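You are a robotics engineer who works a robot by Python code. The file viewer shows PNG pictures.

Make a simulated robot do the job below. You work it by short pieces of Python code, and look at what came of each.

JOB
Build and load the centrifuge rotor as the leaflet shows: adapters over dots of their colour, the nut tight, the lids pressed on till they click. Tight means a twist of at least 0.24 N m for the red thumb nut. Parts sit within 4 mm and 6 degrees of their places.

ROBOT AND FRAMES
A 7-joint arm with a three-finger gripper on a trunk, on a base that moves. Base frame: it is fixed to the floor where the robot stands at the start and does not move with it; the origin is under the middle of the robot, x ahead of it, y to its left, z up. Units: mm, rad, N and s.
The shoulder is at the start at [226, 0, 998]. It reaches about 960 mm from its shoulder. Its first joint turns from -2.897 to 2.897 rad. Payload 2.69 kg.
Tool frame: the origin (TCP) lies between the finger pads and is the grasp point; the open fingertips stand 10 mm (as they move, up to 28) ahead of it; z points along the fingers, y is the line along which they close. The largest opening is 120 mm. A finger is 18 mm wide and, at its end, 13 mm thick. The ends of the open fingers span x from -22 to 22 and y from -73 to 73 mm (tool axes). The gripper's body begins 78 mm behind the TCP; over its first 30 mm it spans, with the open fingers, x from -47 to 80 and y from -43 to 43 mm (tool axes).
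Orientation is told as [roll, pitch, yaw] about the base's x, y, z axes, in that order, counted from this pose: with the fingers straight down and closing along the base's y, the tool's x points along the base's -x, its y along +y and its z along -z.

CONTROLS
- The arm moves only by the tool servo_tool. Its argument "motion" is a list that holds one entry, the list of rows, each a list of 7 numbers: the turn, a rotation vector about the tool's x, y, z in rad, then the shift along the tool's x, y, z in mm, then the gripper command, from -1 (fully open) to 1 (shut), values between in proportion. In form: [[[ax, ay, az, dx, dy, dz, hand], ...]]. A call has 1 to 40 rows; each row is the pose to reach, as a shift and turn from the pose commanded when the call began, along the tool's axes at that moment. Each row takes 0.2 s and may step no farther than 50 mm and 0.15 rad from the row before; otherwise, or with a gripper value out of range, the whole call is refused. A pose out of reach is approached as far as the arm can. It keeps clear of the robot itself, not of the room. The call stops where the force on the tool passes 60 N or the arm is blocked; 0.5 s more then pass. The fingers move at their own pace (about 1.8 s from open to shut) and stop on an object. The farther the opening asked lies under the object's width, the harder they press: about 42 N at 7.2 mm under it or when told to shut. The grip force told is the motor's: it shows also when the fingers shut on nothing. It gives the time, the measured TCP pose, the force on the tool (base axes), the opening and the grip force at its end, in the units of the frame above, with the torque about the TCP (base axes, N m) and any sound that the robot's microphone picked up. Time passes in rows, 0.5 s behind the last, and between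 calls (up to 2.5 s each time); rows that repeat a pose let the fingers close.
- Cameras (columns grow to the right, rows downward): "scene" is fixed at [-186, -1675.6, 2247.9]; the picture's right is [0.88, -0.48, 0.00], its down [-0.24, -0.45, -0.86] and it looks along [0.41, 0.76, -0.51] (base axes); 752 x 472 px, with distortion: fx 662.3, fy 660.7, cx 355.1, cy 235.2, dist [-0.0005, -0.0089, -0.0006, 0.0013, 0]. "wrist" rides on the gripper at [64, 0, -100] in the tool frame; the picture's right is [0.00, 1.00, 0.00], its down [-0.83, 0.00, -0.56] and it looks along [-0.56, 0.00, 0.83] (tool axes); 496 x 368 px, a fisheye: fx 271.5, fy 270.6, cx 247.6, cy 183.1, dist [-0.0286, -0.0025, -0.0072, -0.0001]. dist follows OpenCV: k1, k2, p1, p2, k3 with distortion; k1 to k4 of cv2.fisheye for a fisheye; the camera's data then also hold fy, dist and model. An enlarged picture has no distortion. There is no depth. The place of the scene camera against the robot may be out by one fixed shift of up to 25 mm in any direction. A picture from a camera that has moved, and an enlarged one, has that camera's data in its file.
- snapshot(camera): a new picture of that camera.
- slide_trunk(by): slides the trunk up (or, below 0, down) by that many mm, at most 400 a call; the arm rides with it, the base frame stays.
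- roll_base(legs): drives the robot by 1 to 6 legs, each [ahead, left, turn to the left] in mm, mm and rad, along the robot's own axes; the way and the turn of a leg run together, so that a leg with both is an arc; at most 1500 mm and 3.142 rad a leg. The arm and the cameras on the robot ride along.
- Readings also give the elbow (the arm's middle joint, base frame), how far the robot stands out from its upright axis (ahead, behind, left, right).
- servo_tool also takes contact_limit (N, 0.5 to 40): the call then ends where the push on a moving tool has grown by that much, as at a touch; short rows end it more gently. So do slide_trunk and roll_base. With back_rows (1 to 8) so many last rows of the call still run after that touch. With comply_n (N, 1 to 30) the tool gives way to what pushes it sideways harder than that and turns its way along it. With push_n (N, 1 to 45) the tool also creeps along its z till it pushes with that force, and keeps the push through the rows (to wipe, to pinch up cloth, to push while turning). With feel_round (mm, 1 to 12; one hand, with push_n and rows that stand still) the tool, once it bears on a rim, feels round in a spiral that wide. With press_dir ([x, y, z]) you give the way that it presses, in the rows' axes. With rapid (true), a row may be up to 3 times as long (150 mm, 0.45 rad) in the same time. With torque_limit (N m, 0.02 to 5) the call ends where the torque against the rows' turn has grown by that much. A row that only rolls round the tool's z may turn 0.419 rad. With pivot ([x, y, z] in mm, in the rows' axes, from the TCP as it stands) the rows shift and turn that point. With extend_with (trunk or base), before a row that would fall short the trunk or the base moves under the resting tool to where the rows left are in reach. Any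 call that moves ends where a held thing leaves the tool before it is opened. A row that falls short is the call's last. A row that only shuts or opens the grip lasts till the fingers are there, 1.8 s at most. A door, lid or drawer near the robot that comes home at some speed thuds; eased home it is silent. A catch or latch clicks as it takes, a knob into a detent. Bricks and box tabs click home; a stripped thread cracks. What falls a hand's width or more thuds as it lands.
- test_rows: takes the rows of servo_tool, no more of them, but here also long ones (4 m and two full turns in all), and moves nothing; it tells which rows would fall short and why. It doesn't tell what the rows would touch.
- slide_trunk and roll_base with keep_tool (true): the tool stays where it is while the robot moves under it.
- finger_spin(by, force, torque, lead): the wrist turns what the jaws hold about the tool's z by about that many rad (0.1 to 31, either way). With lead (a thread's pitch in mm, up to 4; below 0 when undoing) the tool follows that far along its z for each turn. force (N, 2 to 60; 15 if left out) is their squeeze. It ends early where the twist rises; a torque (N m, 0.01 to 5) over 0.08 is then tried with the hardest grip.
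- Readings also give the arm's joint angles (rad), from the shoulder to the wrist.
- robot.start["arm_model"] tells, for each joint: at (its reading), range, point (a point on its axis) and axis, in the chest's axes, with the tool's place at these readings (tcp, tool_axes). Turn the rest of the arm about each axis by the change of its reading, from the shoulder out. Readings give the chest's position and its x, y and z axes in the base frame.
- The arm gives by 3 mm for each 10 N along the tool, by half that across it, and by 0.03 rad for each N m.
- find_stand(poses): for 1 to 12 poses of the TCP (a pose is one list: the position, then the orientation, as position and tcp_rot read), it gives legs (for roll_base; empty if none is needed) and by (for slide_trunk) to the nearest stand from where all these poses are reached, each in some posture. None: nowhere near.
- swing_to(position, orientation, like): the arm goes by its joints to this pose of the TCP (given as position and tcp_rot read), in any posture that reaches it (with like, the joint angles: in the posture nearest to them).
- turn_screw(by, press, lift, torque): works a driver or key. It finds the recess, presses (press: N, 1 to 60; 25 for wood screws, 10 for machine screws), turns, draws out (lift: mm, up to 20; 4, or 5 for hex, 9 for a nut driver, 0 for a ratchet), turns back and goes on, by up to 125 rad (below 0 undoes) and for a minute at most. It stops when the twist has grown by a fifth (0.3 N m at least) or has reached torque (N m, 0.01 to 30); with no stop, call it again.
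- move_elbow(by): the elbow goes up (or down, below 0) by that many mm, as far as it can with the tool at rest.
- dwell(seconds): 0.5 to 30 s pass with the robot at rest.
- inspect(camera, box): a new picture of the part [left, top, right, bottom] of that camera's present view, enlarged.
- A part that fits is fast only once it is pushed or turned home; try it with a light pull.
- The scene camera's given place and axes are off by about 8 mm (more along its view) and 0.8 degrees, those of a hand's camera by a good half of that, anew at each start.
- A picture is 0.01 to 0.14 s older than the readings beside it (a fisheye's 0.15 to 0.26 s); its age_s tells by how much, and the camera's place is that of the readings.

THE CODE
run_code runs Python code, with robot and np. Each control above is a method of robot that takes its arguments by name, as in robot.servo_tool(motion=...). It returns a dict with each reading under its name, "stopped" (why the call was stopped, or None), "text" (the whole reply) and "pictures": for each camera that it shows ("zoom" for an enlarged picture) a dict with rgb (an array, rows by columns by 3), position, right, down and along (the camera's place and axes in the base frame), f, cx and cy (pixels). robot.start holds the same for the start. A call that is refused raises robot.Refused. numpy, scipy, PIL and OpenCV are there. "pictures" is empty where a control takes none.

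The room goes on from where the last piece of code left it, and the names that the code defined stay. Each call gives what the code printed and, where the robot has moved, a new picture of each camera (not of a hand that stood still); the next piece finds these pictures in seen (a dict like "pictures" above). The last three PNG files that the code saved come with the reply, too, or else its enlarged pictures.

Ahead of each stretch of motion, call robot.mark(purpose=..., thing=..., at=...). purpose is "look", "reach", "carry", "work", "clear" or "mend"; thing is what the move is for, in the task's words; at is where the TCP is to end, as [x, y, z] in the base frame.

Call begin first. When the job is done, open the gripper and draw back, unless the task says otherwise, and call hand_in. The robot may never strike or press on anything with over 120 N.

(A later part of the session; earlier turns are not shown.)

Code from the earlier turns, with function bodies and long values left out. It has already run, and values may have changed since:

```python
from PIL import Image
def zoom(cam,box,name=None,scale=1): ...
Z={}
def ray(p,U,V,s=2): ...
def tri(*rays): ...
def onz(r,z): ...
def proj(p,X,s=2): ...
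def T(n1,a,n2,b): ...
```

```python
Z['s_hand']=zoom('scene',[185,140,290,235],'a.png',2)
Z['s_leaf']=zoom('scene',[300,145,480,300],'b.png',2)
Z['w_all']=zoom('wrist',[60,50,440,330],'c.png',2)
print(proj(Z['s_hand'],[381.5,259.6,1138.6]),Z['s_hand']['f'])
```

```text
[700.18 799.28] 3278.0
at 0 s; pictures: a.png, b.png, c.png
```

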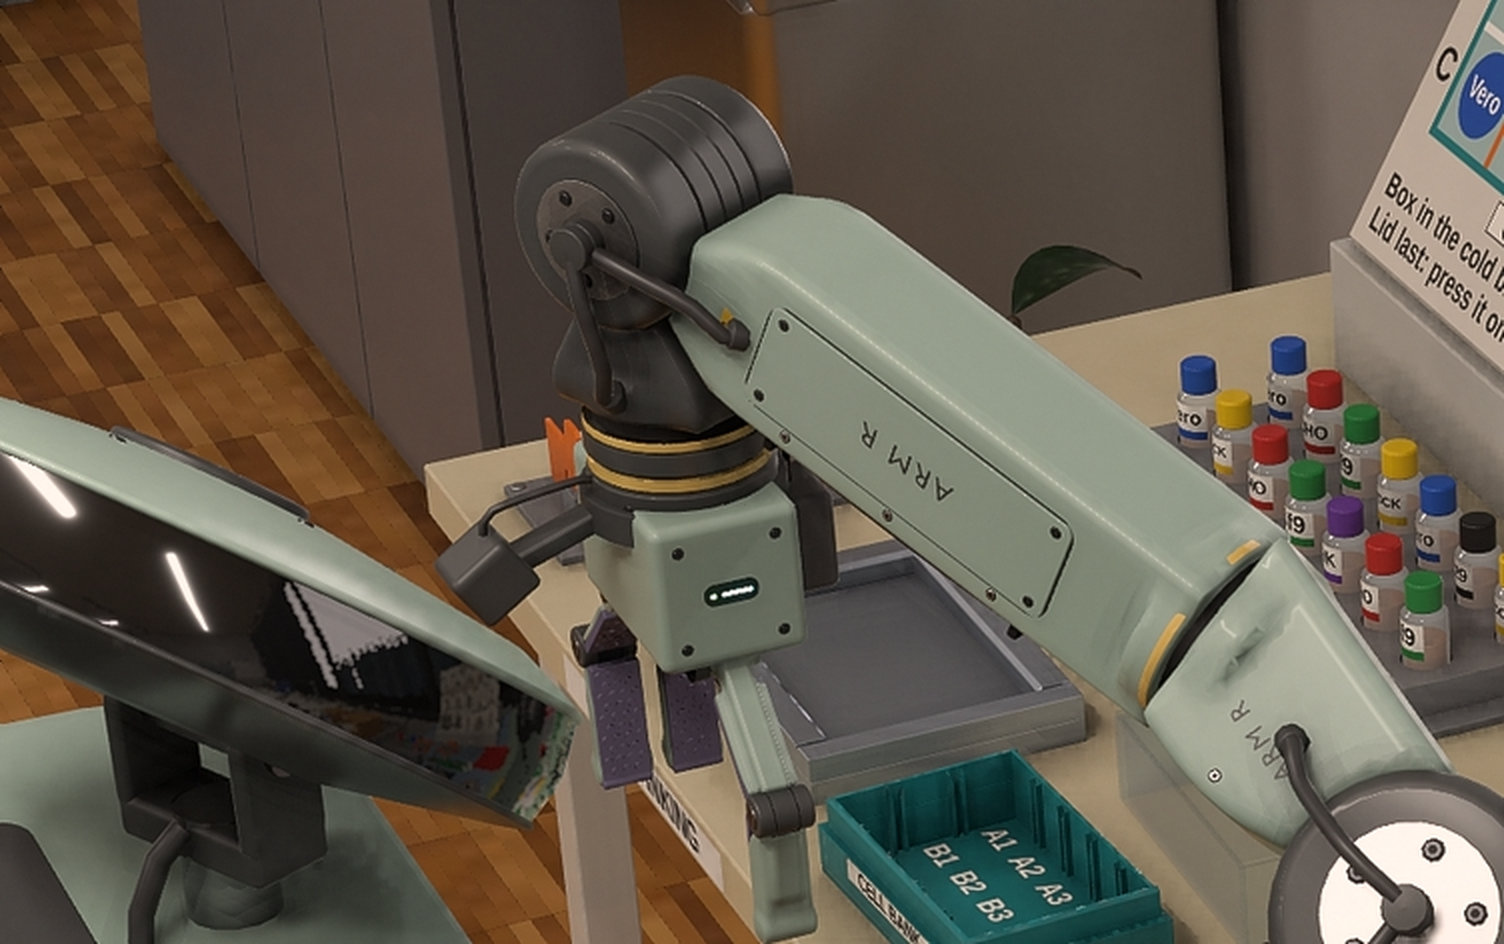

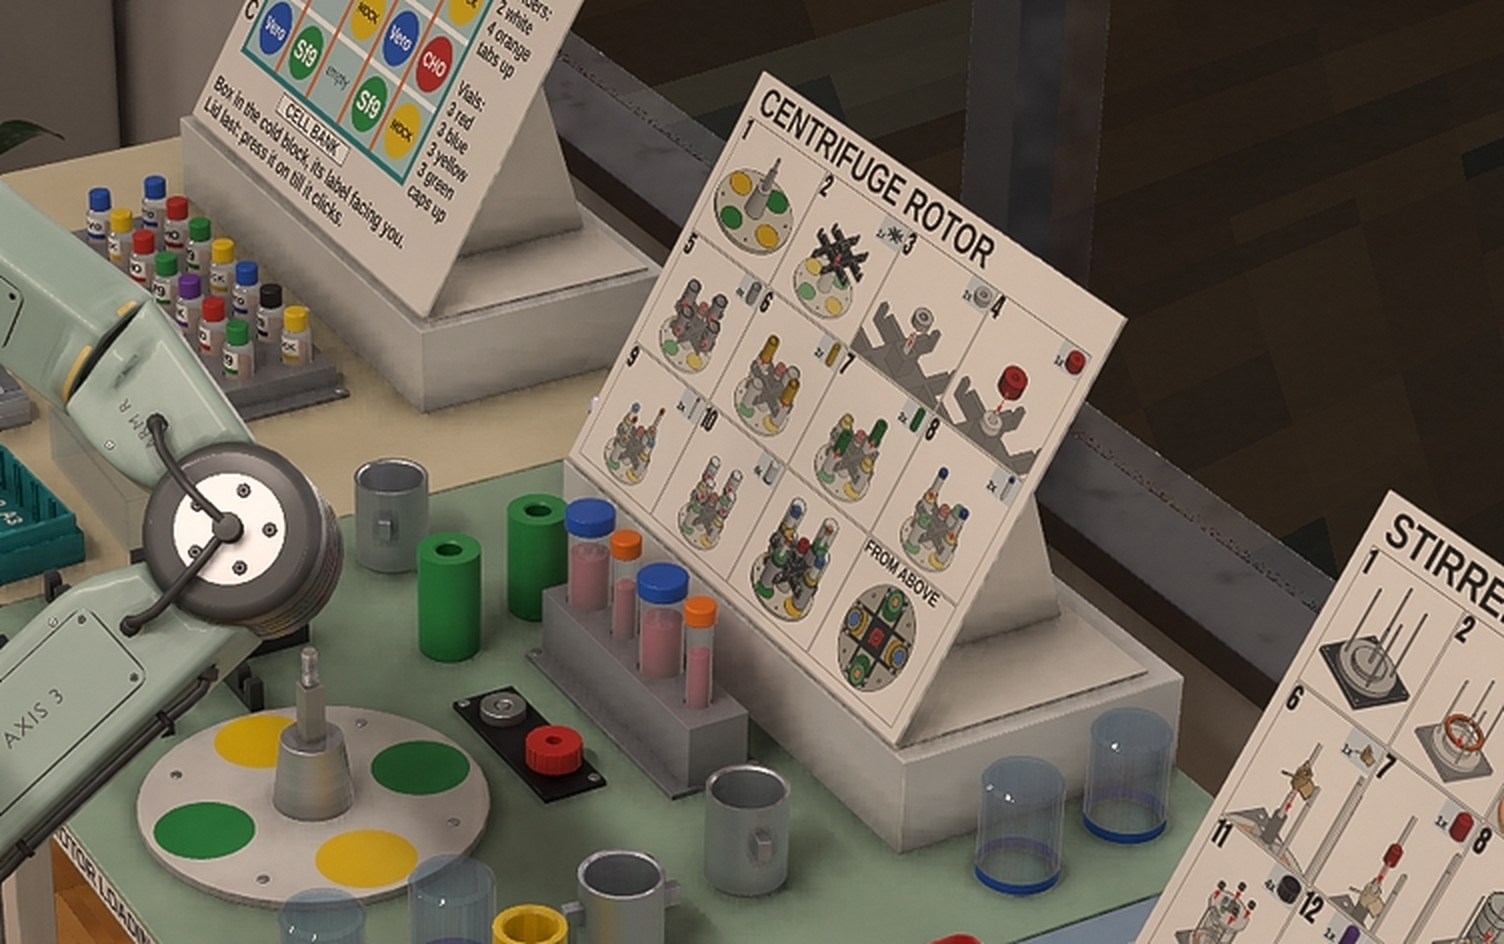

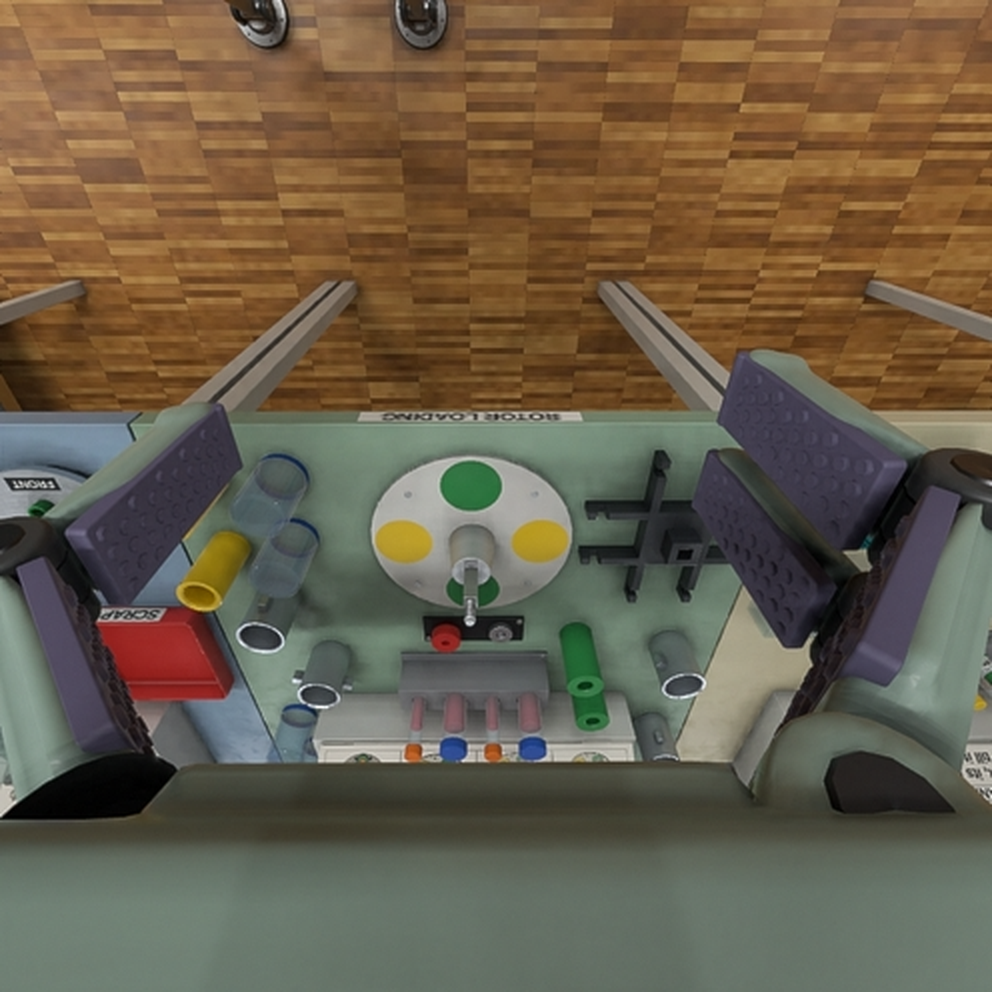

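```python
from scipy.spatial.transform import Rotation as Rot
from scipy.optimize import least_squares
def ony(r,y):
    o,d=r; return o+d*(y-o[1])/d[1]
def onx(r,x):
    o,d=r; return o+d*(x-o[0])/d[0]
print('base near corner',T('w_mid',(228,603),'s_right',(638,320)))
print('base far corner',T('w_right',(417,657),'s_back',(777,85)))
print('leaf near bot',T('w_mid',(252,617),'s_right',(614,272)))
print('leaf far bot',T('w_right',(405,678),'s_back',(790,78)))
for y in (22,27,32): print(ony(ray(Z['s_leaf'],1125,320),y))
for y in (455,460,465): print(ony(ray(Z['s_leaf'],763,72),y))
print('base back',onz(ray(Z['s_right'],1356,98),880))
print('legs',onz(ray(Z['w_all'],355,282),0),onz(ray(Z['w_all'],322,282),0),onz(ray(Z['w_all'],600,283),0),onz(ray(Z['w_all'],630,283),0))
print('edge',onz(ray(Z['w_all'],470,422),815))
print('feet',onz(ray(Z['w_all'],420,48),0),onz(ray(Z['w_all'],262,48),0))
AM=robot.start['arm_model']
q0=np.array(AM['at']);P=np.array(AM['point']);AX=np.array(AM['axis']);AX/=np.linalg.norm(AX,axis=1)[:,None]
RNG=np.array(AM['range'])
def fk(q):
    R=np.eye(3);t=np.zeros(3);pts=[]
    for i in range(7):
        pts.append(R@P[i]+t)
        Ri=Rot.from_rotvec(AX[i]*(q[i]-q0[i])).as_matrix()
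        t=t+R@(P[i]-Ri@P[i]);R=R@Ri
    return R@np.array(AM['tcp'])+t, R@np.array(AM['tool_axes']).T, np.array(pts)
print(fk(np.zeros(7)))
print(robot.find_stand(poses=[[1082,528,885,0,0,0],[615,244,900,0,0,0],[678,473,870,0,0,0],[600,-35,900,0,0,0],[890,49,890,0,0,0]]))
print(robot.find_stand(poses=[[1082,528,885,0,0,0],[615,244,900,0,0,0],[678,473,870,0,0,0],[600,-35,900,0,0,0],[1128,-14,890,0,0,0]]))
```

```text
base near corner (array([987.57,  24.19, 886.47]), [5.798588700125181, 5.798588700125385])
base far corner (array([989.54, 464.84, 882.11]), [6.352159261113321, 6.352159261113439])
leaf near bot (array([988.54,  36.83, 892.38]), [5.731068332034639, 5.731068332034452])
leaf far bot (array([990.49, 459.25, 887.63]), [7.0952609963723425, 7.095260996372329])
[1123.63   22.   1152.63]
[1127.49   27.   1149.41]
[1131.35   32.   1146.18]
[1135.24  455.   1141.06]
[1138.34  460.   1138.46]
[1141.44  465.   1135.86]
base back [1194.42   23.71  880.  ]
legs [590.92 -58.79   0.  ] [ 591.3  -139.15    0.  ] [590.43 538.06   0.  ] [590.08 611.18   0.  ]
edge [541.14 243.87 815.  ]
feet [157.39 130.07   0.  ] [ 158.82 -176.27    0.  ]
(array([ 100.  ,   -0.05, -955.39]), array([[-1.,  0.,  0.],
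       [ 0.,  1.,  0.],
       [-0.,  0., -1.]]), array([[ 100.  ,    0.  ,  100.  ],
       [ 100.  ,    0.  ,    0.  ],
       [  99.98,    0.04, -107.98],
       [ 135.26,    0.02, -359.96],
       [  99.94,    0.05, -475.14],
       [  99.96,    0.01, -719.99],
       [  99.96,    0.02, -789.99]]))
{'stopped': None, 'text': 'legs: [[300.0, 375.0, 0.0]]\nby: -100.0', 'legs': [[300.0, 375.0, 0.0]], 'by': -100.0, 'pictures': {}}
{'stopped': None, 'text': 'legs: None\nby: None', 'legs': None, 'by': None, 'pictures': {}}
at 0 s; pictures: scene, wrist
```

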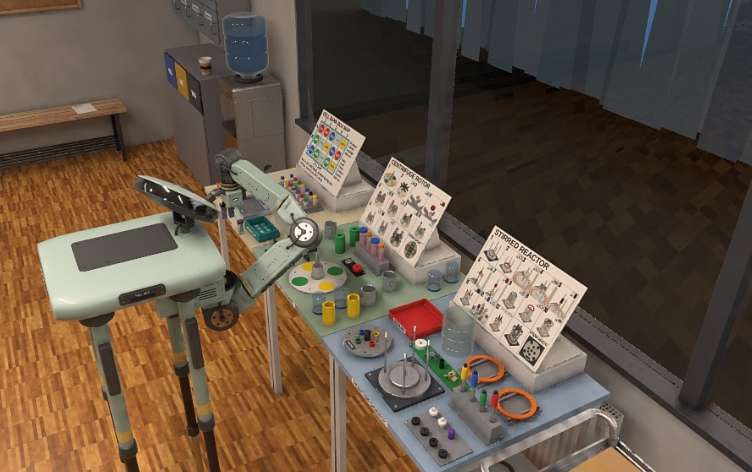

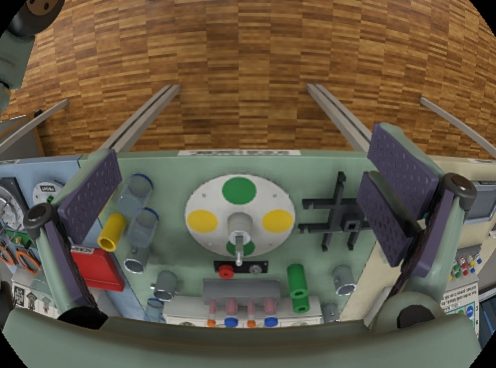

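```python
R0=np.diag([-1.,1,-1])
def Rof(rpy): return Rot.from_euler('xyz',rpy).as_matrix()@R0
def Ryaw(deg): return Rof([0,0,np.radians(deg)])
def ik(pos,R,base,zc=998.5,qi=None,ez=None):
    bx,by,h=base
    Rb=Rot.from_euler('z',h).as_matrix(); c=np.array([bx,by,0])+Rb@np.array([126.4,0,zc])
    pl=Rb.T@(np.array(pos)-c);Rl=Rb.T@R
    def f(q):
        p,Rr,pts=fk(q)
        r=list(p-pl)+list(200*Rot.from_matrix(Rr@Rl.T).as_rotvec())
        r.append(0.02*(pts[3][2]-(ez if ez is not None else 120)))
        return r
    s=least_squares(f,np.clip(qi if qi is not None else [0.5,1.8,-1.3,1.5,-1.3,1.7,-1],RNG[:,0]+.01,RNG[:,1]-.01),bounds=(RNG[:,0],RNG[:,1]))
    p,Rr,pts=fk(s.x)
    return s.x,np.linalg.norm(s.fun[:6]),Rb@pts[3]+c
tg={'yoke':(678,473,870),'spindle':(690,244,990),'nut':(843,208,850),'B4':(1082,528,890),'near':(615,244,910),'nearhi':(615,244,1070),'L1':(601,48,890),'Y1':(600,-35,900),'tube':(928,171,940),'B2':(890,49,890)}
for base in [(225,530,-0.6),(200,480,-0.45)]:
    print(base)
    for k,v in tg.items():
        q,e,el=ik(v,Ryaw(-90),base)
        print(k,q,round(e,1),el)
```

```text
(225, 530, -0.6)
yoke [ 0.48  1.88 -1.27  2.5  -1.15  1.49 -0.12] 0.0 [ 602.83  119.41 1118.5 ]
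spindle [ 1.1   1.86 -1.02  2.19 -1.    1.82 -0.93] 0.0 [ 396.73   61.3  1118.5 ]
nut [ 0.79  1.91 -1.59  1.88 -1.25  1.45 -1.1 ] 0.0 [ 508.34   74.89 1118.5 ]
B4 [-0.44  1.96 -2.07  0.77 -0.95  1.53 -1.07] 0.0 [ 752.3   379.47 1118.5 ]
near [ 1.42  1.87 -1.11  2.49 -1.03  1.6  -1.02] 0.0 [ 292.49   82.52 1118.5 ]
nearhi [ 1.23  1.87 -0.73  2.16 -0.78  2.01 -0.91] 0.0 [ 349.69   71.22 1130.52]
L1 [ 1.59  1.89 -1.4   2.09 -1.21  1.55 -1.64] 0.0 [ 243.93  105.15 1118.5 ]
Y1 [ 1.53  1.9  -1.47  1.83 -1.23  1.58 -1.85] 0.0 [ 262.97   95.16 1118.5 ]
tube [ 0.57  1.9  -1.49  1.42 -1.25  1.7  -1.29] 0.0 [ 577.22  103.71 1118.5 ]
B2 [ 0.72  1.92 -1.67  1.34 -1.21  1.56 -1.57] 0.0 [ 529.9    82.03 1118.5 ]
(200, 480, -0.45)
yoke [ 0.54  1.88 -1.3   2.46 -1.16  1.5  -0.08] 0.0 [ 618.65  116.41 1118.5 ]
spindle [ 1.19  1.86 -1.01  2.2  -1.    1.82 -0.85] 0.0 [ 410.84   40.39 1118.5 ]
nut [ 0.89  1.91 -1.59  1.89 -1.25  1.45 -1.05] 0.0 [ 515.12   58.97 1118.5 ]
B4 [-0.42  1.97 -2.3   0.64 -0.76  1.52 -1.14] 0.0 [ 744.68  397.7  1118.5 ]
near [ 1.5   1.87 -1.1   2.51 -1.02  1.59 -0.93] 0.0 [ 308.47   53.93 1118.5 ]
nearhi [ 1.3   1.87 -0.72  2.17 -0.77  2.01 -0.82] 0.0 [ 367.63   46.63 1130.23]
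L1 [ 1.72  1.89 -1.38  2.14 -1.2   1.55 -1.57] 0.0 [ 240.96   81.72 1118.5 ]
Y1 [ 1.67  1.9  -1.45  1.88 -1.22  1.58 -1.79] 0.0 [ 255.61   74.21 1118.5 ]
tube [ 0.68  1.9  -1.49  1.42 -1.25  1.7  -1.25] 0.0 [ 580.26   89.46 1118.5 ]
B2 [ 0.85  1.92 -1.66  1.37 -1.21  1.56 -1.52] 0.0 [ 528.7    63.98 1118.5 ]
at 0 s; pictures: none, as the robot has not moved
```

```python
th=-0.55
V=np.array([[np.sin(th)/th,-(1-np.cos(th))/th],[(1-np.cos(th))/th,np.sin(th)/th]])
al=np.linalg.solve(V,[212,533]);print(al)
robot.mark(purpose='reach',thing='rotor yoke',at=[673,556,1138])
r=robot.roll_base(legs=[[float(al[0]),float(al[1]),th]])
print(r['text'])
last=r
```

```text
[ 60.05 577.8 ]
t: 5.1
position: [671.2, 551.5, 1137.4]
tcp_rot: [0.0, 0.002, -0.555]
force: [0.2, 0.5, -0.7]
torque: [-0.01, 0.03, -0.02]
width: 120.0
grip_force: 0.1
joint angles: [0.15, 2.089, -0.801, 1.88, -0.761, 2.011, -1.007]
elbow: [651.0, 238.2, 1197.1]
trunk travel left (down, up): [-575.0, 38.0]
robot x, y, heading: [211.9, 532.9, -0.554]
stands out: [605.0, 306.0, 341.0, 306.0]
chest position: [320.6, 464.9, 997.6]
chest axes: [[0.8503, -0.5263, -0.0001], [0.5263, 0.8503, 0.0], [0.0001, 0.0, 1.0]]
at 5 s; pictures: scene, wrist
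```

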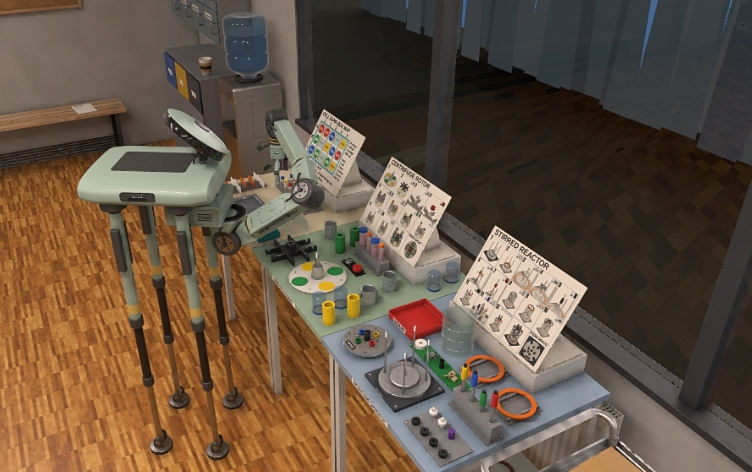

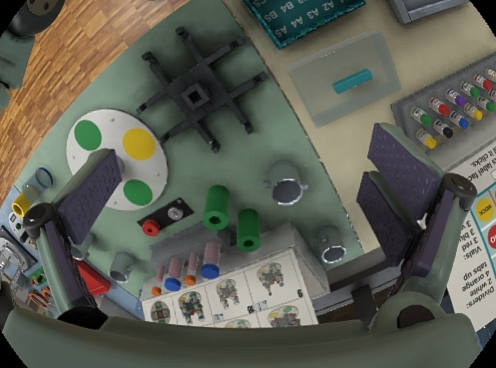

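```python
print({k:v for k,v in seen['wrist'].items() if k!='rgb'})
Z['w1_yoke']=zoom('wrist',[130,20,275,160],'a.png',2)
Z['w1_plate']=zoom('wrist',[60,100,200,245],'b.png',2)
Z['s1_yoke']=zoom('scene',[258,228,330,275],'c.png',2)
print(Z['w1_yoke']['f'],Z['w1_plate']['f'],Z['w1_yoke']['along'])
POSE={'w':robot.start,'w1':last}
```

```text
{'position': array([ 619.8,  584.3, 1237.9]), 'right': array([0.52, 0.85, 0.  ]), 'down': array([ 0.71, -0.43,  0.56]), 'along': array([ 0.47, -0.29, -0.83]), 'f': 271.5, 'cx': 247.6, 'cy': 183.1, 'fy': 270.6, 'dist': array([-0.03, -0.  , -0.01, -0.  ]), 'model': 'fisheye', 'age_s': 0.223}
729.3 697.7 [ 0.47 -0.29 -0.83]
at 5 s; pictures: a.png, b.png, c.png
```

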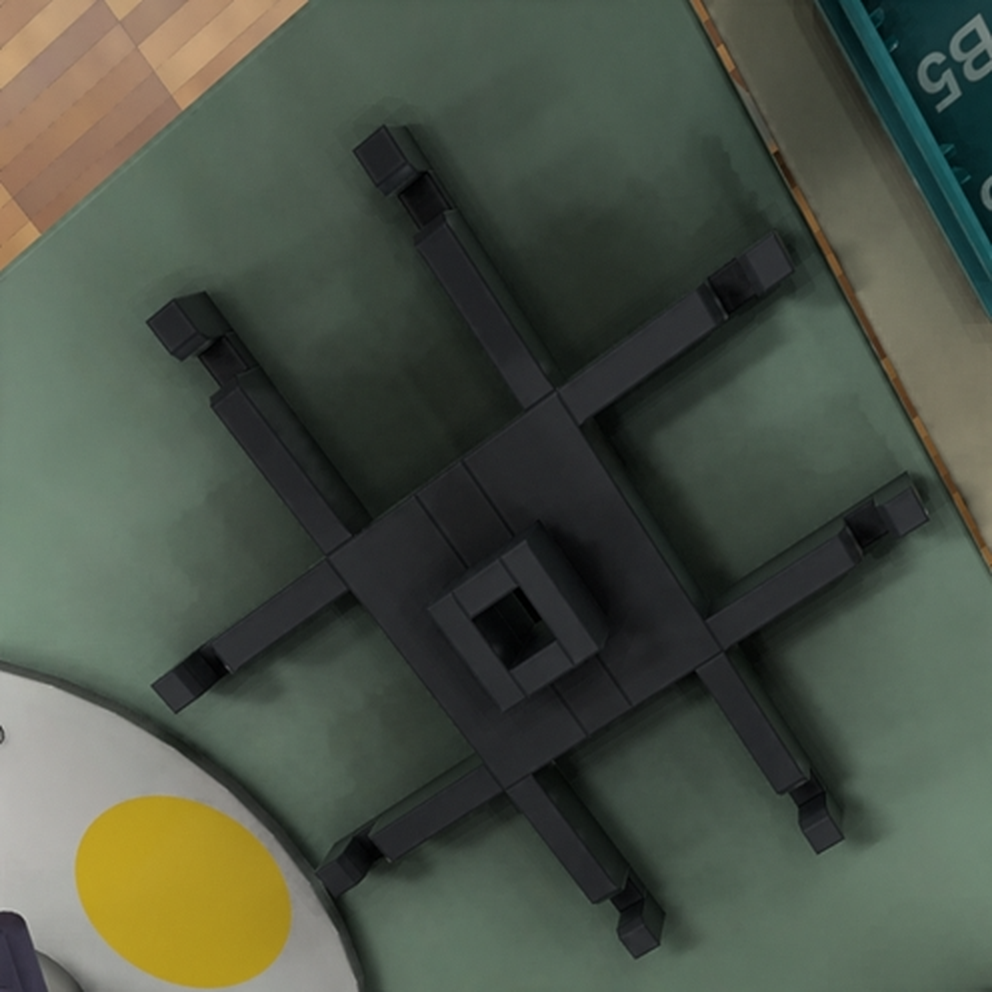

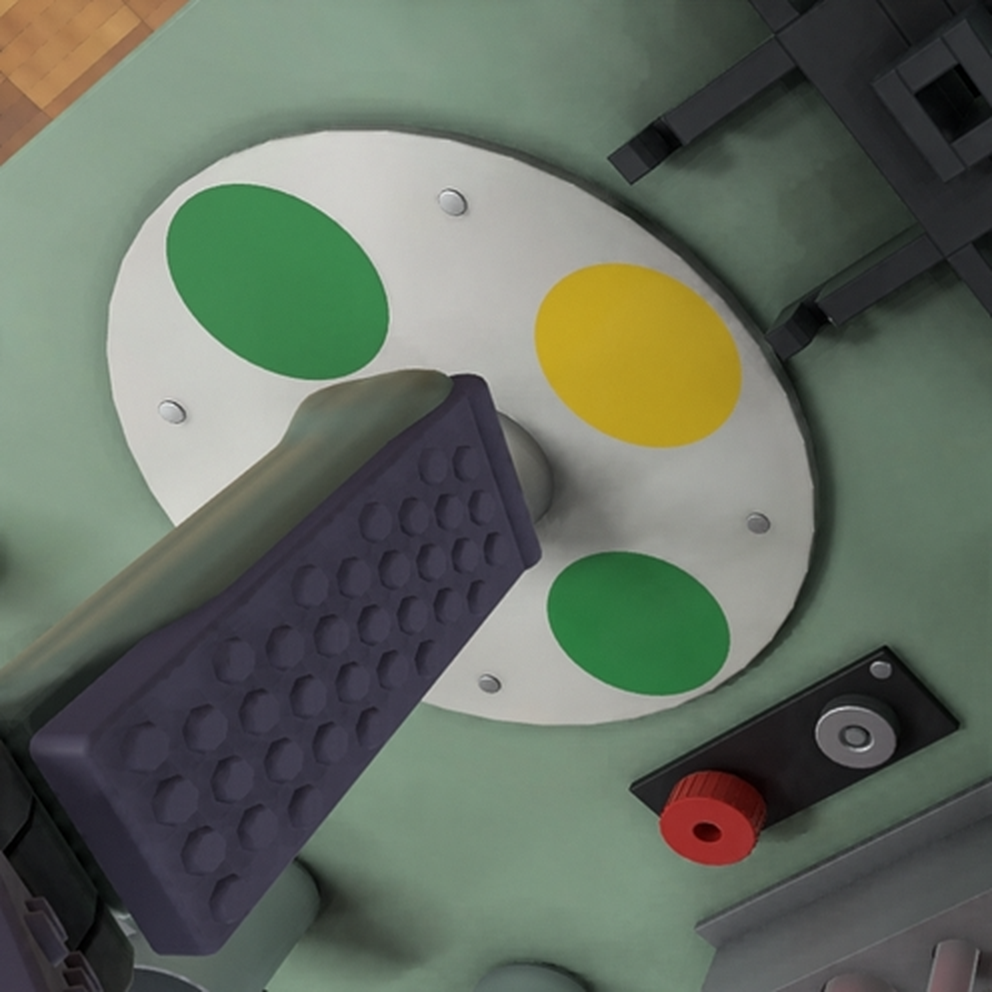

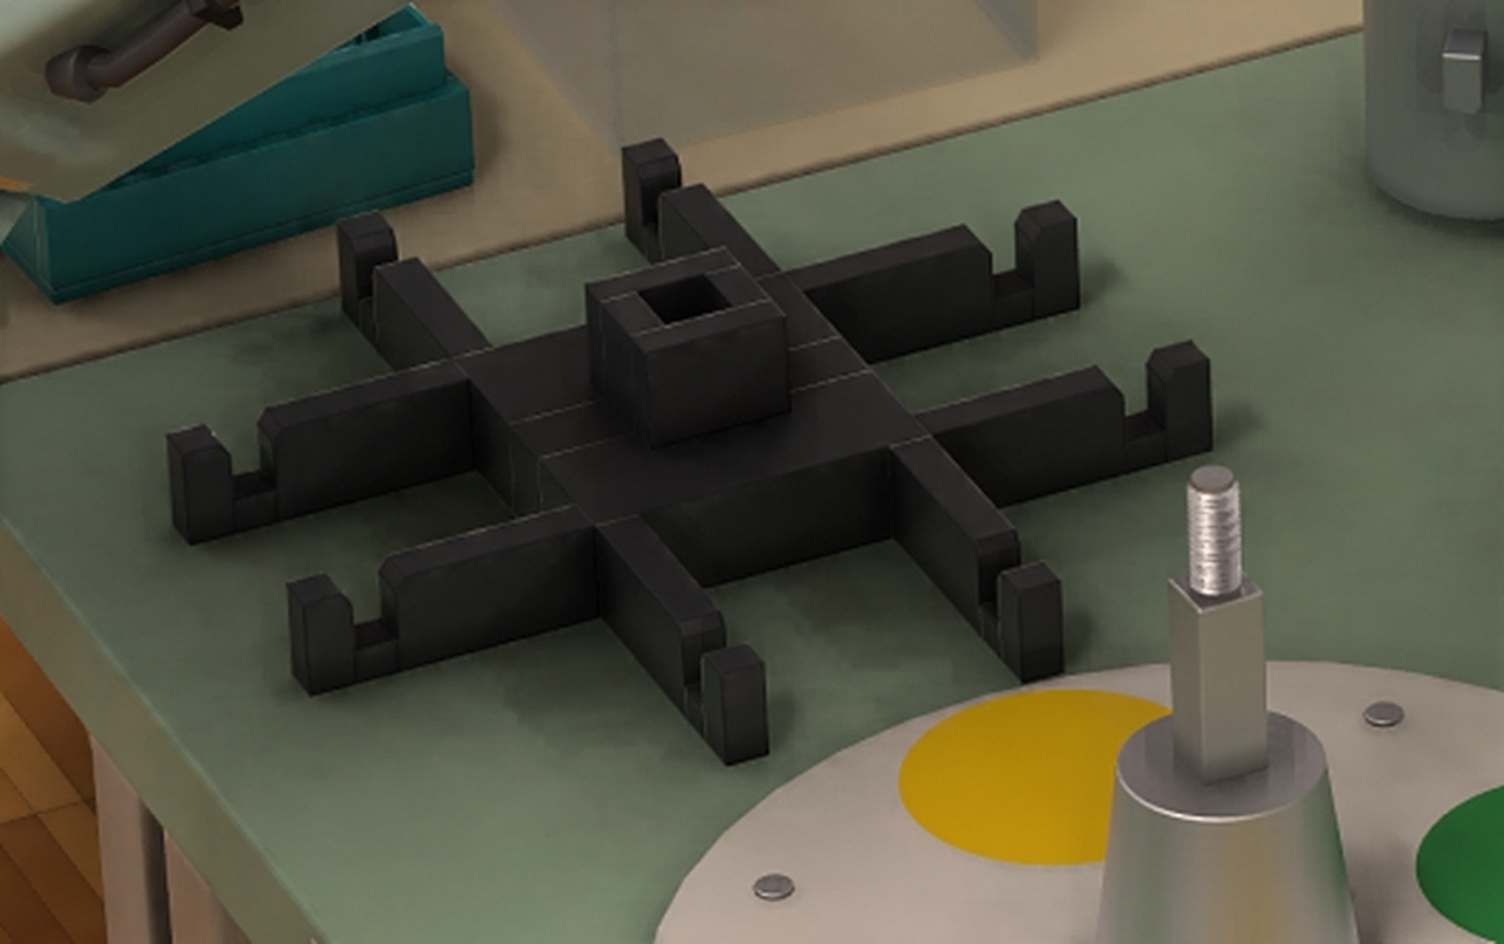

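```python
np.set_printoptions(precision=4,suppress=True,linewidth=150)
for k in ('w_base','w1_yoke'):
    p=Z[k];print(p['position'],p['right'],p['down'],p['along'])
print(robot.snapshot(camera='wrist')['text'])
np.set_printoptions(precision=2,suppress=True,linewidth=150)
Z['w1_b']=zoom('wrist',[255,150,365,275],'a.png',2)
Z['w1_g']=zoom('wrist',[130,180,275,300],'b.png',2)
Z['w1_r']=zoom('wrist',[10,160,145,300],'c.png',2)
```

```text
[ 316.6  258.3 1238.3] [-0.0047  1.     -0.0001] [0.8311 0.0039 0.5561] [ 0.5561  0.0025 -0.8311]
[ 619.8  584.3 1237.9] [0.5224 0.8528 0.0002] [ 0.7089 -0.4343  0.5557] [ 0.474  -0.2902 -0.8314]
taken
at 5 s; pictures: a.png, b.png, c.png
```

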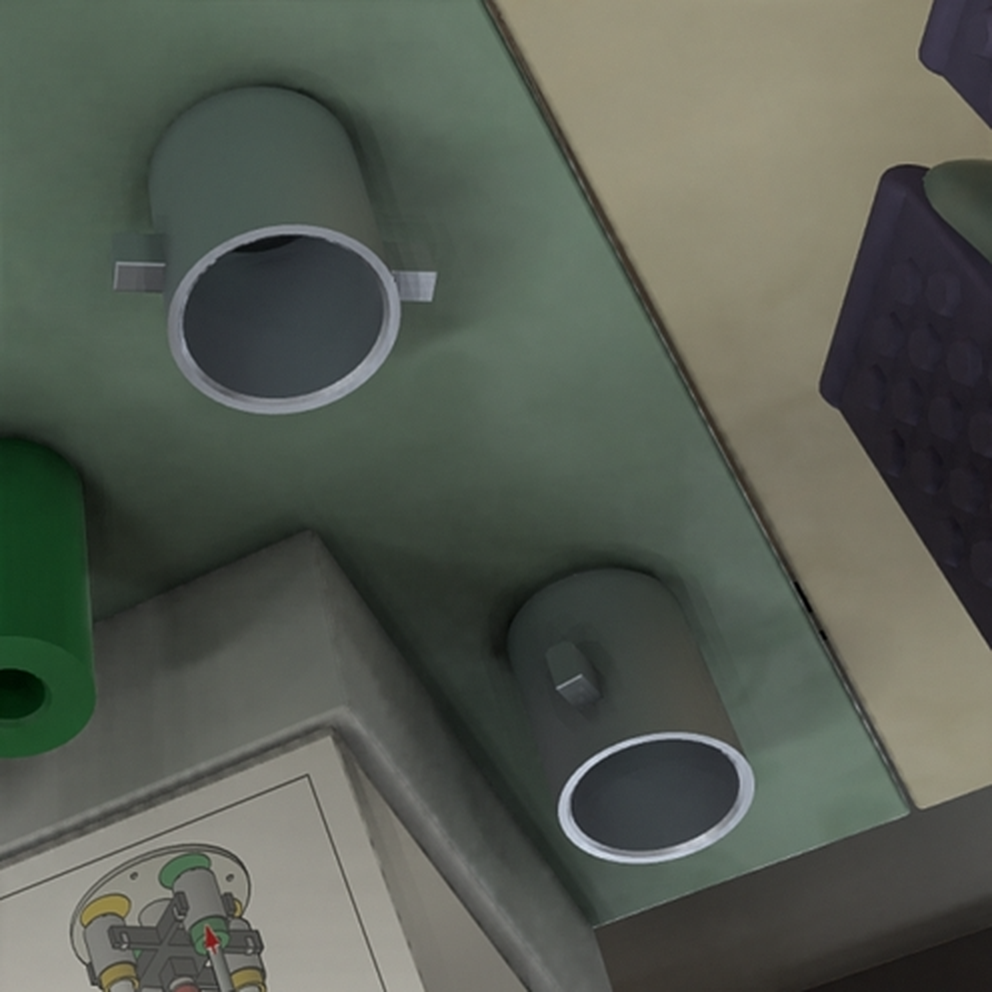

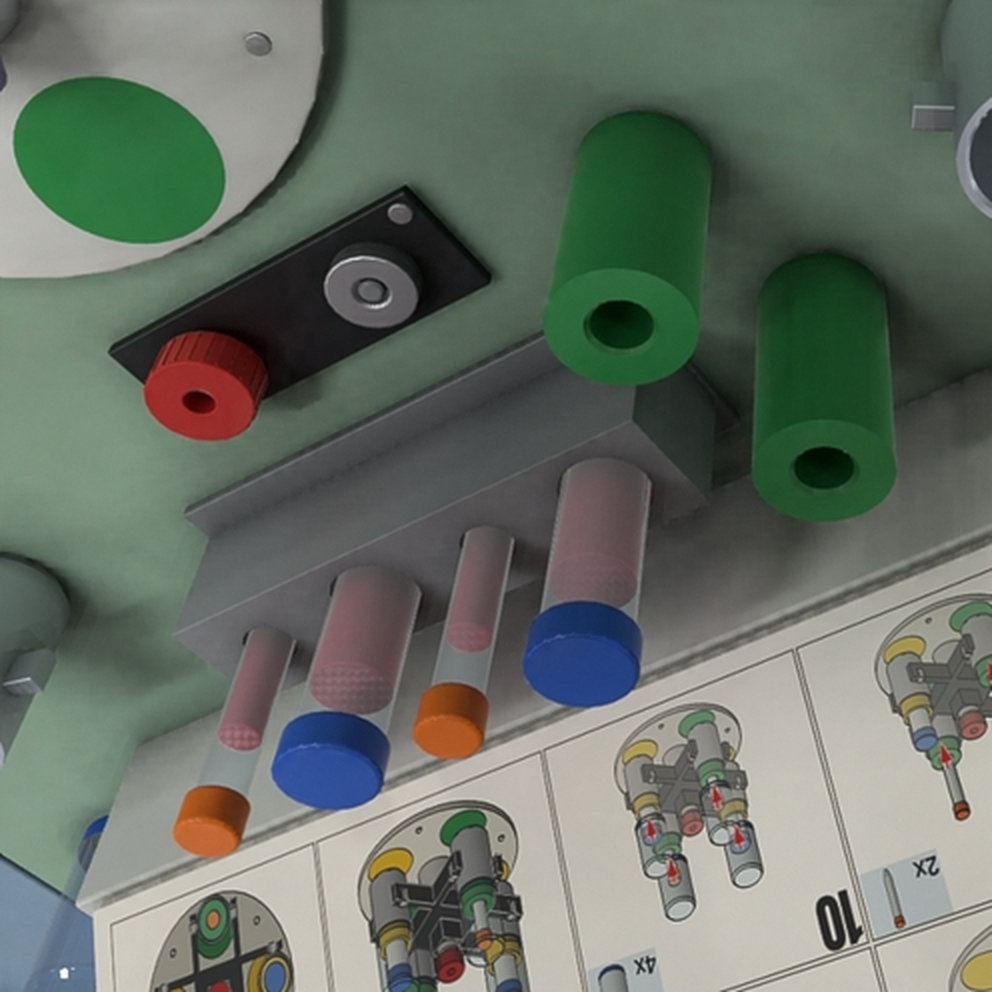

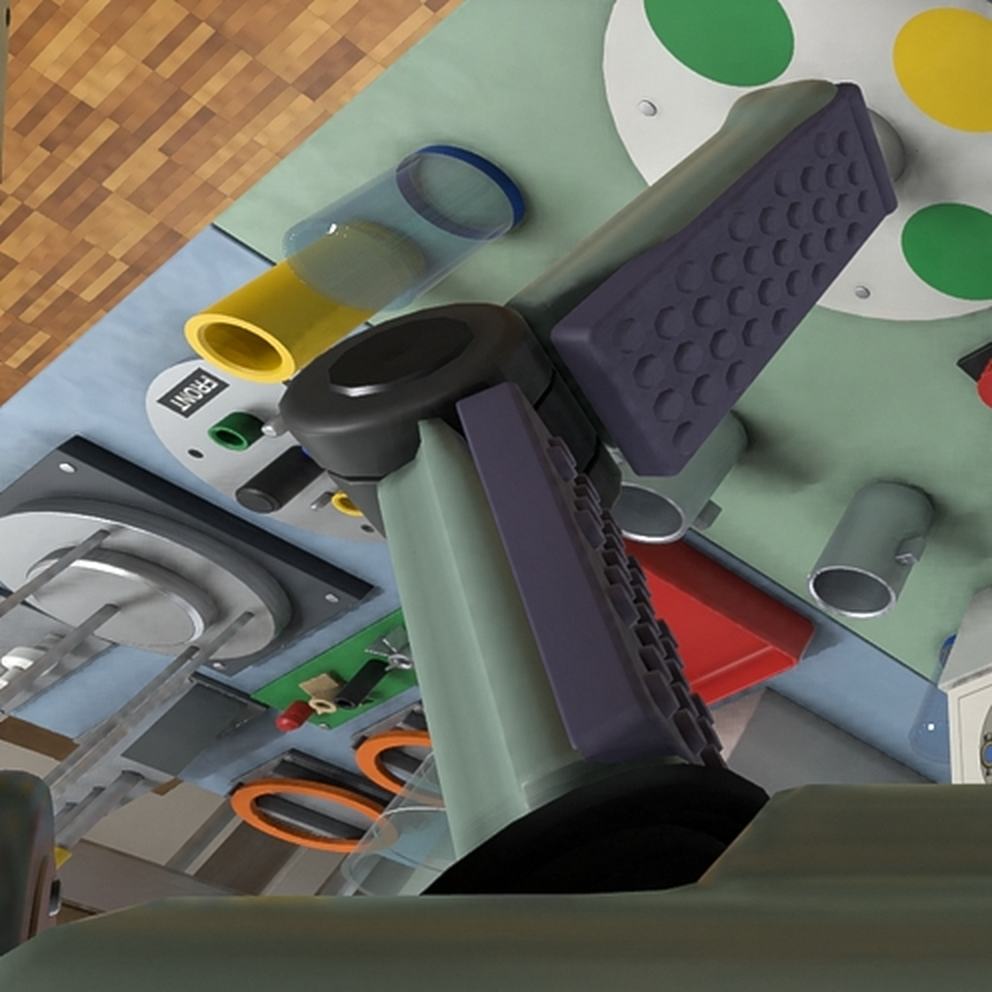

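```python
from scipy import ndimage as ndi
OBS=[]   # (pic, name, U, V)
def ob(pic,**kw):
    for k,v in kw.items(): OBS.append((pic,k,v[0],v[1]))
ob('w_base',rA=(226,241),rB=(771,240),rC=(267,626),rD=(742,624),nut=(390,880),wpin=(626,843),pr1=(707,789),pr2=(316,861),tip=(493,792),rack=(807,938))
ob('s_base',rA=(500,774),rB=(275,505),rC=(992,628),rD=(753,370),nut=(1252,417),wpin=(1122,325),pr1=(1020,320),pr2=(1356,511),tip=(620,185),rack=(1204,186))
ob('w1_plate',rA=(172,411),rB=(452,202),rC=(488,684),rD=(758,523),nut=(707,831),wpin=(854,736),pr1=(880,669))
ob('w1_g',rD=(257,43),nut=(198,401),wpin=(369,291),pr1=(399,213))
ob('s1_yoke',rB=(773,885),rD=(1383,712),tip=(1212,479),h1=(645,352),h2=(585,285),h3=(724,247),h4=(786,315),
   k1=(598,526),k2=(449,359),k3=(780,271),k4=(932,435))
ob('w_yoke',h1=(570,575),h2=(718,577),h3=(682,684),h4=(540,684),k1=(455,427),k4=(394,681),k3=(716,679))
ob('w1_yoke',h1=(428,607),h2=(527,540),h3=(599,650),h4=(503,711),k1=(327,556),k2=(556,390),k3=(723,650),k4=(505,793))
ob('w_mid',lb1=(252,617)); ob('s_right',lb1=(614,272)); ob('w1_g',lb1=(97,912))
ob('w_right',lb2=(405,678)); ob('s_back',lb2=(790,78)); ob('w1_b',lb2=(329,735))
CIRC=[]  # (pic,name,pts(N,2) in 2x px)
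def dot_edges(pic,col,seedUV):
    im=Z[pic]['rgb'].astype(float)
    s=(im[...,1]-0.5*(im[...,0]+im[...,2])) if col=='g' else (0.5*(im[...,0]+im[...,1])-im[...,2])
    u,v=int(seedUV[0]/2),int(seedUV[1]/2)
    lv=np.median(s[v-3:v+4,u-3:u+4])*0.5
    pts=[]
    for a in np.linspace(0,2*np.pi,40,endpoint=False):
        t=np.arange(0,150,0.25);xs=u+t*np.cos(a);ys=v+t*np.sin(a)
        ok=(xs>0)&(ys>0)&(xs<s.shape[1]-1)&(ys<s.shape[0]-1)
        val=ndi.map_coordinates(s,[ys[ok],xs[ok]],order=1)
        i=np.argmax(val<lv)
        if i>0:
            f=(val[i-1]-lv)/(val[i-1]-val[i]);tt=t[i-1]+0.25*f
            pts.append([(u+tt*np.cos(a)+.5)*2-.5,(v+tt*np.sin(a)+.5)*2-.5])
    return np.array(pts)
for pic,l in {'w_base':[('dN','g',(498,205)),('dR','y',(209,443)),('dL','y',(795,442))],
              's_base':[('dN','g',(348,650)),('dF','g',(906,488)),('dR','y',(768,723))],
              'w1_plate':[('dN','g',(278,281)),('dF','g',(639,623)),('dL','y',(638,355))]}.items():
    for n,c,s in l: CIRC.append((pic,n,dot_edges(pic,c,s)))
def iswrist(p): return p['position'][2]<2000
def cam(p,cal):
    R=np.stack([p['right'],p['down'],p['along']],1)
    u,_,vt=np.linalg.svd(R);R=u@vt
    c=cal[:6] if iswrist(p) else cal[6:12]
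    return np.array(p['position'])+R@c[:3], R@Rot.from_rotvec(c[3:6]).as_matrix()
def rays(p,UV,cal=None,s=2):
    o,R=cam(p,CAL if cal is None else cal)
    uv=(np.atleast_2d(UV).astype(float)+.5)/s-.5
    d=np.c_[(uv[:,0]-p['cx'])/p['f'],(uv[:,1]-p['cy'])/p['f'],np.ones(len(uv))]@R.T
    return o,d/np.linalg.norm(d,axis=1)[:,None]
def ray(p,U,V,s=2):
    o,d=rays(p,[U,V],None,s);return o,d[0]
def proj(p,X,s=2,cal=None):
    o,R=cam(p,CAL if cal is None else cal)
    Y=(np.array(X,float)-o)@R
    return np.stack([(p['cx']+p['f']*Y[...,0]/Y[...,2]+.5)*s-.5,(p['cy']+p['f']*Y[...,1]/Y[...,2]+.5)*s-.5],-1)
CAL=np.zeros(12)
PT={};CI={'dN':[615,244,821,30],'dF':[765,244,821,30],'dL':[690,319,821,30],'dR':[690,169,821,30]}
def bundle(verbose=True):
    global CAL
    names=sorted({o[1] for o in OBS if sum(1 for q in OBS if q[1]==o[1])>1});cn=sorted({c[1] for c in CIRC})
    for n in names:
        if n not in PT: PT[n]=tri(*[ray(Z[o[0]],o[2],o[3]) for o in OBS if o[1]==n])[0]
    x0=np.r_[CAL,np.ravel([PT[n] for n in names]),np.ravel([CI[n] for n in cn])]
    oo=[o for o in OBS if o[1] in names]
    def f(x,det=False):
        cal=x[:12];X=x[12:12+3*len(names)].reshape(-1,3);C=x[12+3*len(names):].reshape(-1,4)
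        r=[cal[:3]/3,cal[3:6]/0.006,cal[6:9]/15,cal[9:12]/0.012];info=[]
        for pic in {o[0] for o in oo}:
            l=[o for o in oo if o[0]==pic]
            o_,d=rays(Z[pic],[[o[2],o[3]] for o in l],cal)
            e=np.cross(X[[names.index(o[1]) for o in l]]-o_,d)
            r.append(e.ravel()/0.3);info+= [(pic,o[1],round(float(np.linalg.norm(ee)),2)) for o,ee in zip(l,e)]
        for pic,n,pts in CIRC:
            c=C[cn.index(n)];o_,d=rays(Z[pic],pts,cal)
            Q=o_+d*((c[2]-o_[2])/d[:,2])[:,None]
            e=np.hypot(Q[:,0]-c[0],Q[:,1]-c[1])-c[3]
            r.append(e/0.5);info.append((pic,n,round(float(np.sqrt(np.mean(e**2))),2)))
        zs=[C[cn.index(n)][2] for n in('dN','dF','dL','dR')];r.append((np.array(zs)-np.mean(zs))/0.05)
        return info if det else np.concatenate(r)
    s=least_squares(f,x0,x_scale='jac',loss='soft_l1')
    x=s.x;CAL=x[:12].copy()
    for i,n in enumerate(names):PT[n]=x[12+3*i:15+3*i]
    for i,n in enumerate(cn):CI[n]=x[12+3*len(names)+4*i:16+3*len(names)+4*i]
    sd=np.sqrt(np.diag(np.linalg.inv(s.jac.T@s.jac)))
    if verbose:
        print('wrist',CAL[:3],CAL[3:6]*1000,'sd',sd[:3],sd[3:6]*1000);print('scene',CAL[6:9],CAL[9:]*1000)
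        for n in names:print(n,PT[n],sd[12+3*names.index(n):15+3*names.index(n)])
        for n in cn:print(n,CI[n])
        print([i for i in f(x,True) if i[2]>0.35])
bundle()
```

```text
wrist [0.24 2.3  1.39] [2.41 3.46 1.57] sd [2.51 3.9  3.35] [1.   1.86 2.64]
scene [  5.62   6.78 -20.88] [ 7.28 -3.38 -3.98]
h1 [654.19 453.68 866.76] [2.7  2.61 4.28]
h2 [654.31 484.38 866.74] [2.78 2.73 4.29]
h3 [684.67 483.95 867.42] [2.67 2.71 4.29]
h4 [684.81 453.49 867.21] [2.6  2.58 4.28]
k1 [633.   431.82 843.82] [2.73 2.54 4.34]
k2 [632.   505.66 843.88] [2.92 2.84 4.35]
k3 [705.85 505.77 844.23] [2.66 2.78 4.35]
k4 [706.9  431.83 844.15] [2.48 2.5  4.35]
lb1 [988.61  41.66 897.06] [0.7  0.8  4.26]
lb2 [985.67 460.75 897.15] [1.88 2.56 4.24]
nut [840.06 212.36 847.23] [1.5  1.5  4.34]
pr1 [823.23 306.21 828.08] [1.79 1.89 4.39]
pr2 [856.4  187.83 828.51] [1.44 1.41 4.4 ]
rA [619.43 180.55 830.9 ] [2.27 1.7  4.38]
rB [618.92 312.56 831.02] [2.52 2.12 4.37]
rC [751.38 180.78 831.08] [1.75 1.48 4.38]
rD [750.83 313.02 830.87] [2.04 1.97 4.37]
rack [895.11 341.03 828.4 ] [1.74 2.04 4.42]
tip [685.65 246.78 940.77] [2.15 1.79 4.12]
wpin [839.58 282.13 834.92] [1.68 1.79 4.38]
dF [761.32 246.89 830.6   31.86]
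dL [684.89 322.59 830.57  31.87]
dN [609.3  246.32 830.59  31.81]
dR [685.59 170.58 830.59  31.92]
[('w_base', 'rB', 0.36), ('w_base', 'rD', 0.59), ('w_base', 'rack', 0.49), ('w_mid', 'lb1', 0.38), ('w1_yoke', 'k1', 0.38), ('w1_yoke', 'k2', 0.48), ('w1_yoke', 'k4', 0.57), ('s_right', 'lb1', 0.42), ('s_base', 'wpin', 0.71), ('s_back', 'lb2', 0.63), ('w_right', 'lb2', 0.6), ('w_yoke', 'k4', 0.4), ('s1_yoke', 'tip', 0.37), ('s1_yoke', 'k1', 0.36), ('s1_yoke', 'k2', 0.39)]
at 5 s; pictures: none, as the robot has not moved
```

```python
from PIL import ImageDraw
# given camera pose -> hand pose (fixed mount, from the start pose by the arm model)
def camR(p):
    R=np.stack([p['right'],p['down'],p['along']],1);u,_,vt=np.linalg.svd(R);return u@vt
p=Z['w_base'];MR=R0.T@camR(p);MT=R0.T@(p['position']-np.array([380.3,259.4,1138.6]))
print(MT)
def handpose(p):
    R=camR(p)@MR.T;return np.array(p['position'])-R@MT,R
def rpy(R): return np.degrees(Rot.from_matrix(R@R0.T).as_euler('xyz'))
LOG=[]
def now():
    p=robot.snapshot(camera='wrist')['pictures']['wrist'];return handpose(p)
print(handpose(Z['w1_b'])[0],rpy(handpose(Z['w1_b'])[1]))
def draw(p,name,pts=(),lines=(),s=2,gain=1.0):
    rgb=p['rgb'] if gain==1 else (255*(p['rgb']/255.)**(1/gain)).astype(np.uint8)
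    im=Image.fromarray(rgb);im=im.resize((im.width*s,im.height*s),Image.LANCZOS);d=ImageDraw.Draw(im)
    for X in pts:
        u,v=proj(p,X,s);d.line([u-5,v,u+5,v],fill=(255,0,255));d.line([u,v-5,u,v+5],fill=(255,0,255))
    for L in lines:
        uv=proj(p,np.array(L),s)
        if len(L)>12:
            for u,v in uv: d.ellipse([u-1,v-1,u+1,v+1],fill=(255,0,255))
        else: d.line([tuple(a) for a in uv],fill=(0,255,255))
    im.save(name)
def circ(c,r,n=48):
    a=np.linspace(0,2*np.pi,n,endpoint=False);return np.c_[c[0]+r*np.cos(a),c[1]+r*np.sin(a),np.full(n,c[2])]
t,R=handpose(Z['w1_b'])
pL=zoom('wrist',[50,130,150,250]);pR=zoom('wrist',[340,110,450,270])
fl=[[t+R@np.array(v) for v in [(9,-60,-25),(9,-60,10),(-9,-60,10),(-9,-60,-25)]]]
fr=[[t+R@np.array(v) for v in [(a,60,-25),(a,60,10),(b,60,10),(b,60,-25)]] for a,b in((22,4),(-4,-22))]
draw(pL,'a.png',lines=fl,gain=1.5);draw(pR,'b.png',lines=fr,gain=1.5)
Z['fL']=pL;Z['fR']=pR
```

```text
[ 63.7  -1.1 -99.7]
[ 674.52  551.76 1138.17] [  0.01   0.03 -31.76]
at 5 s; pictures: a.png, b.png
```

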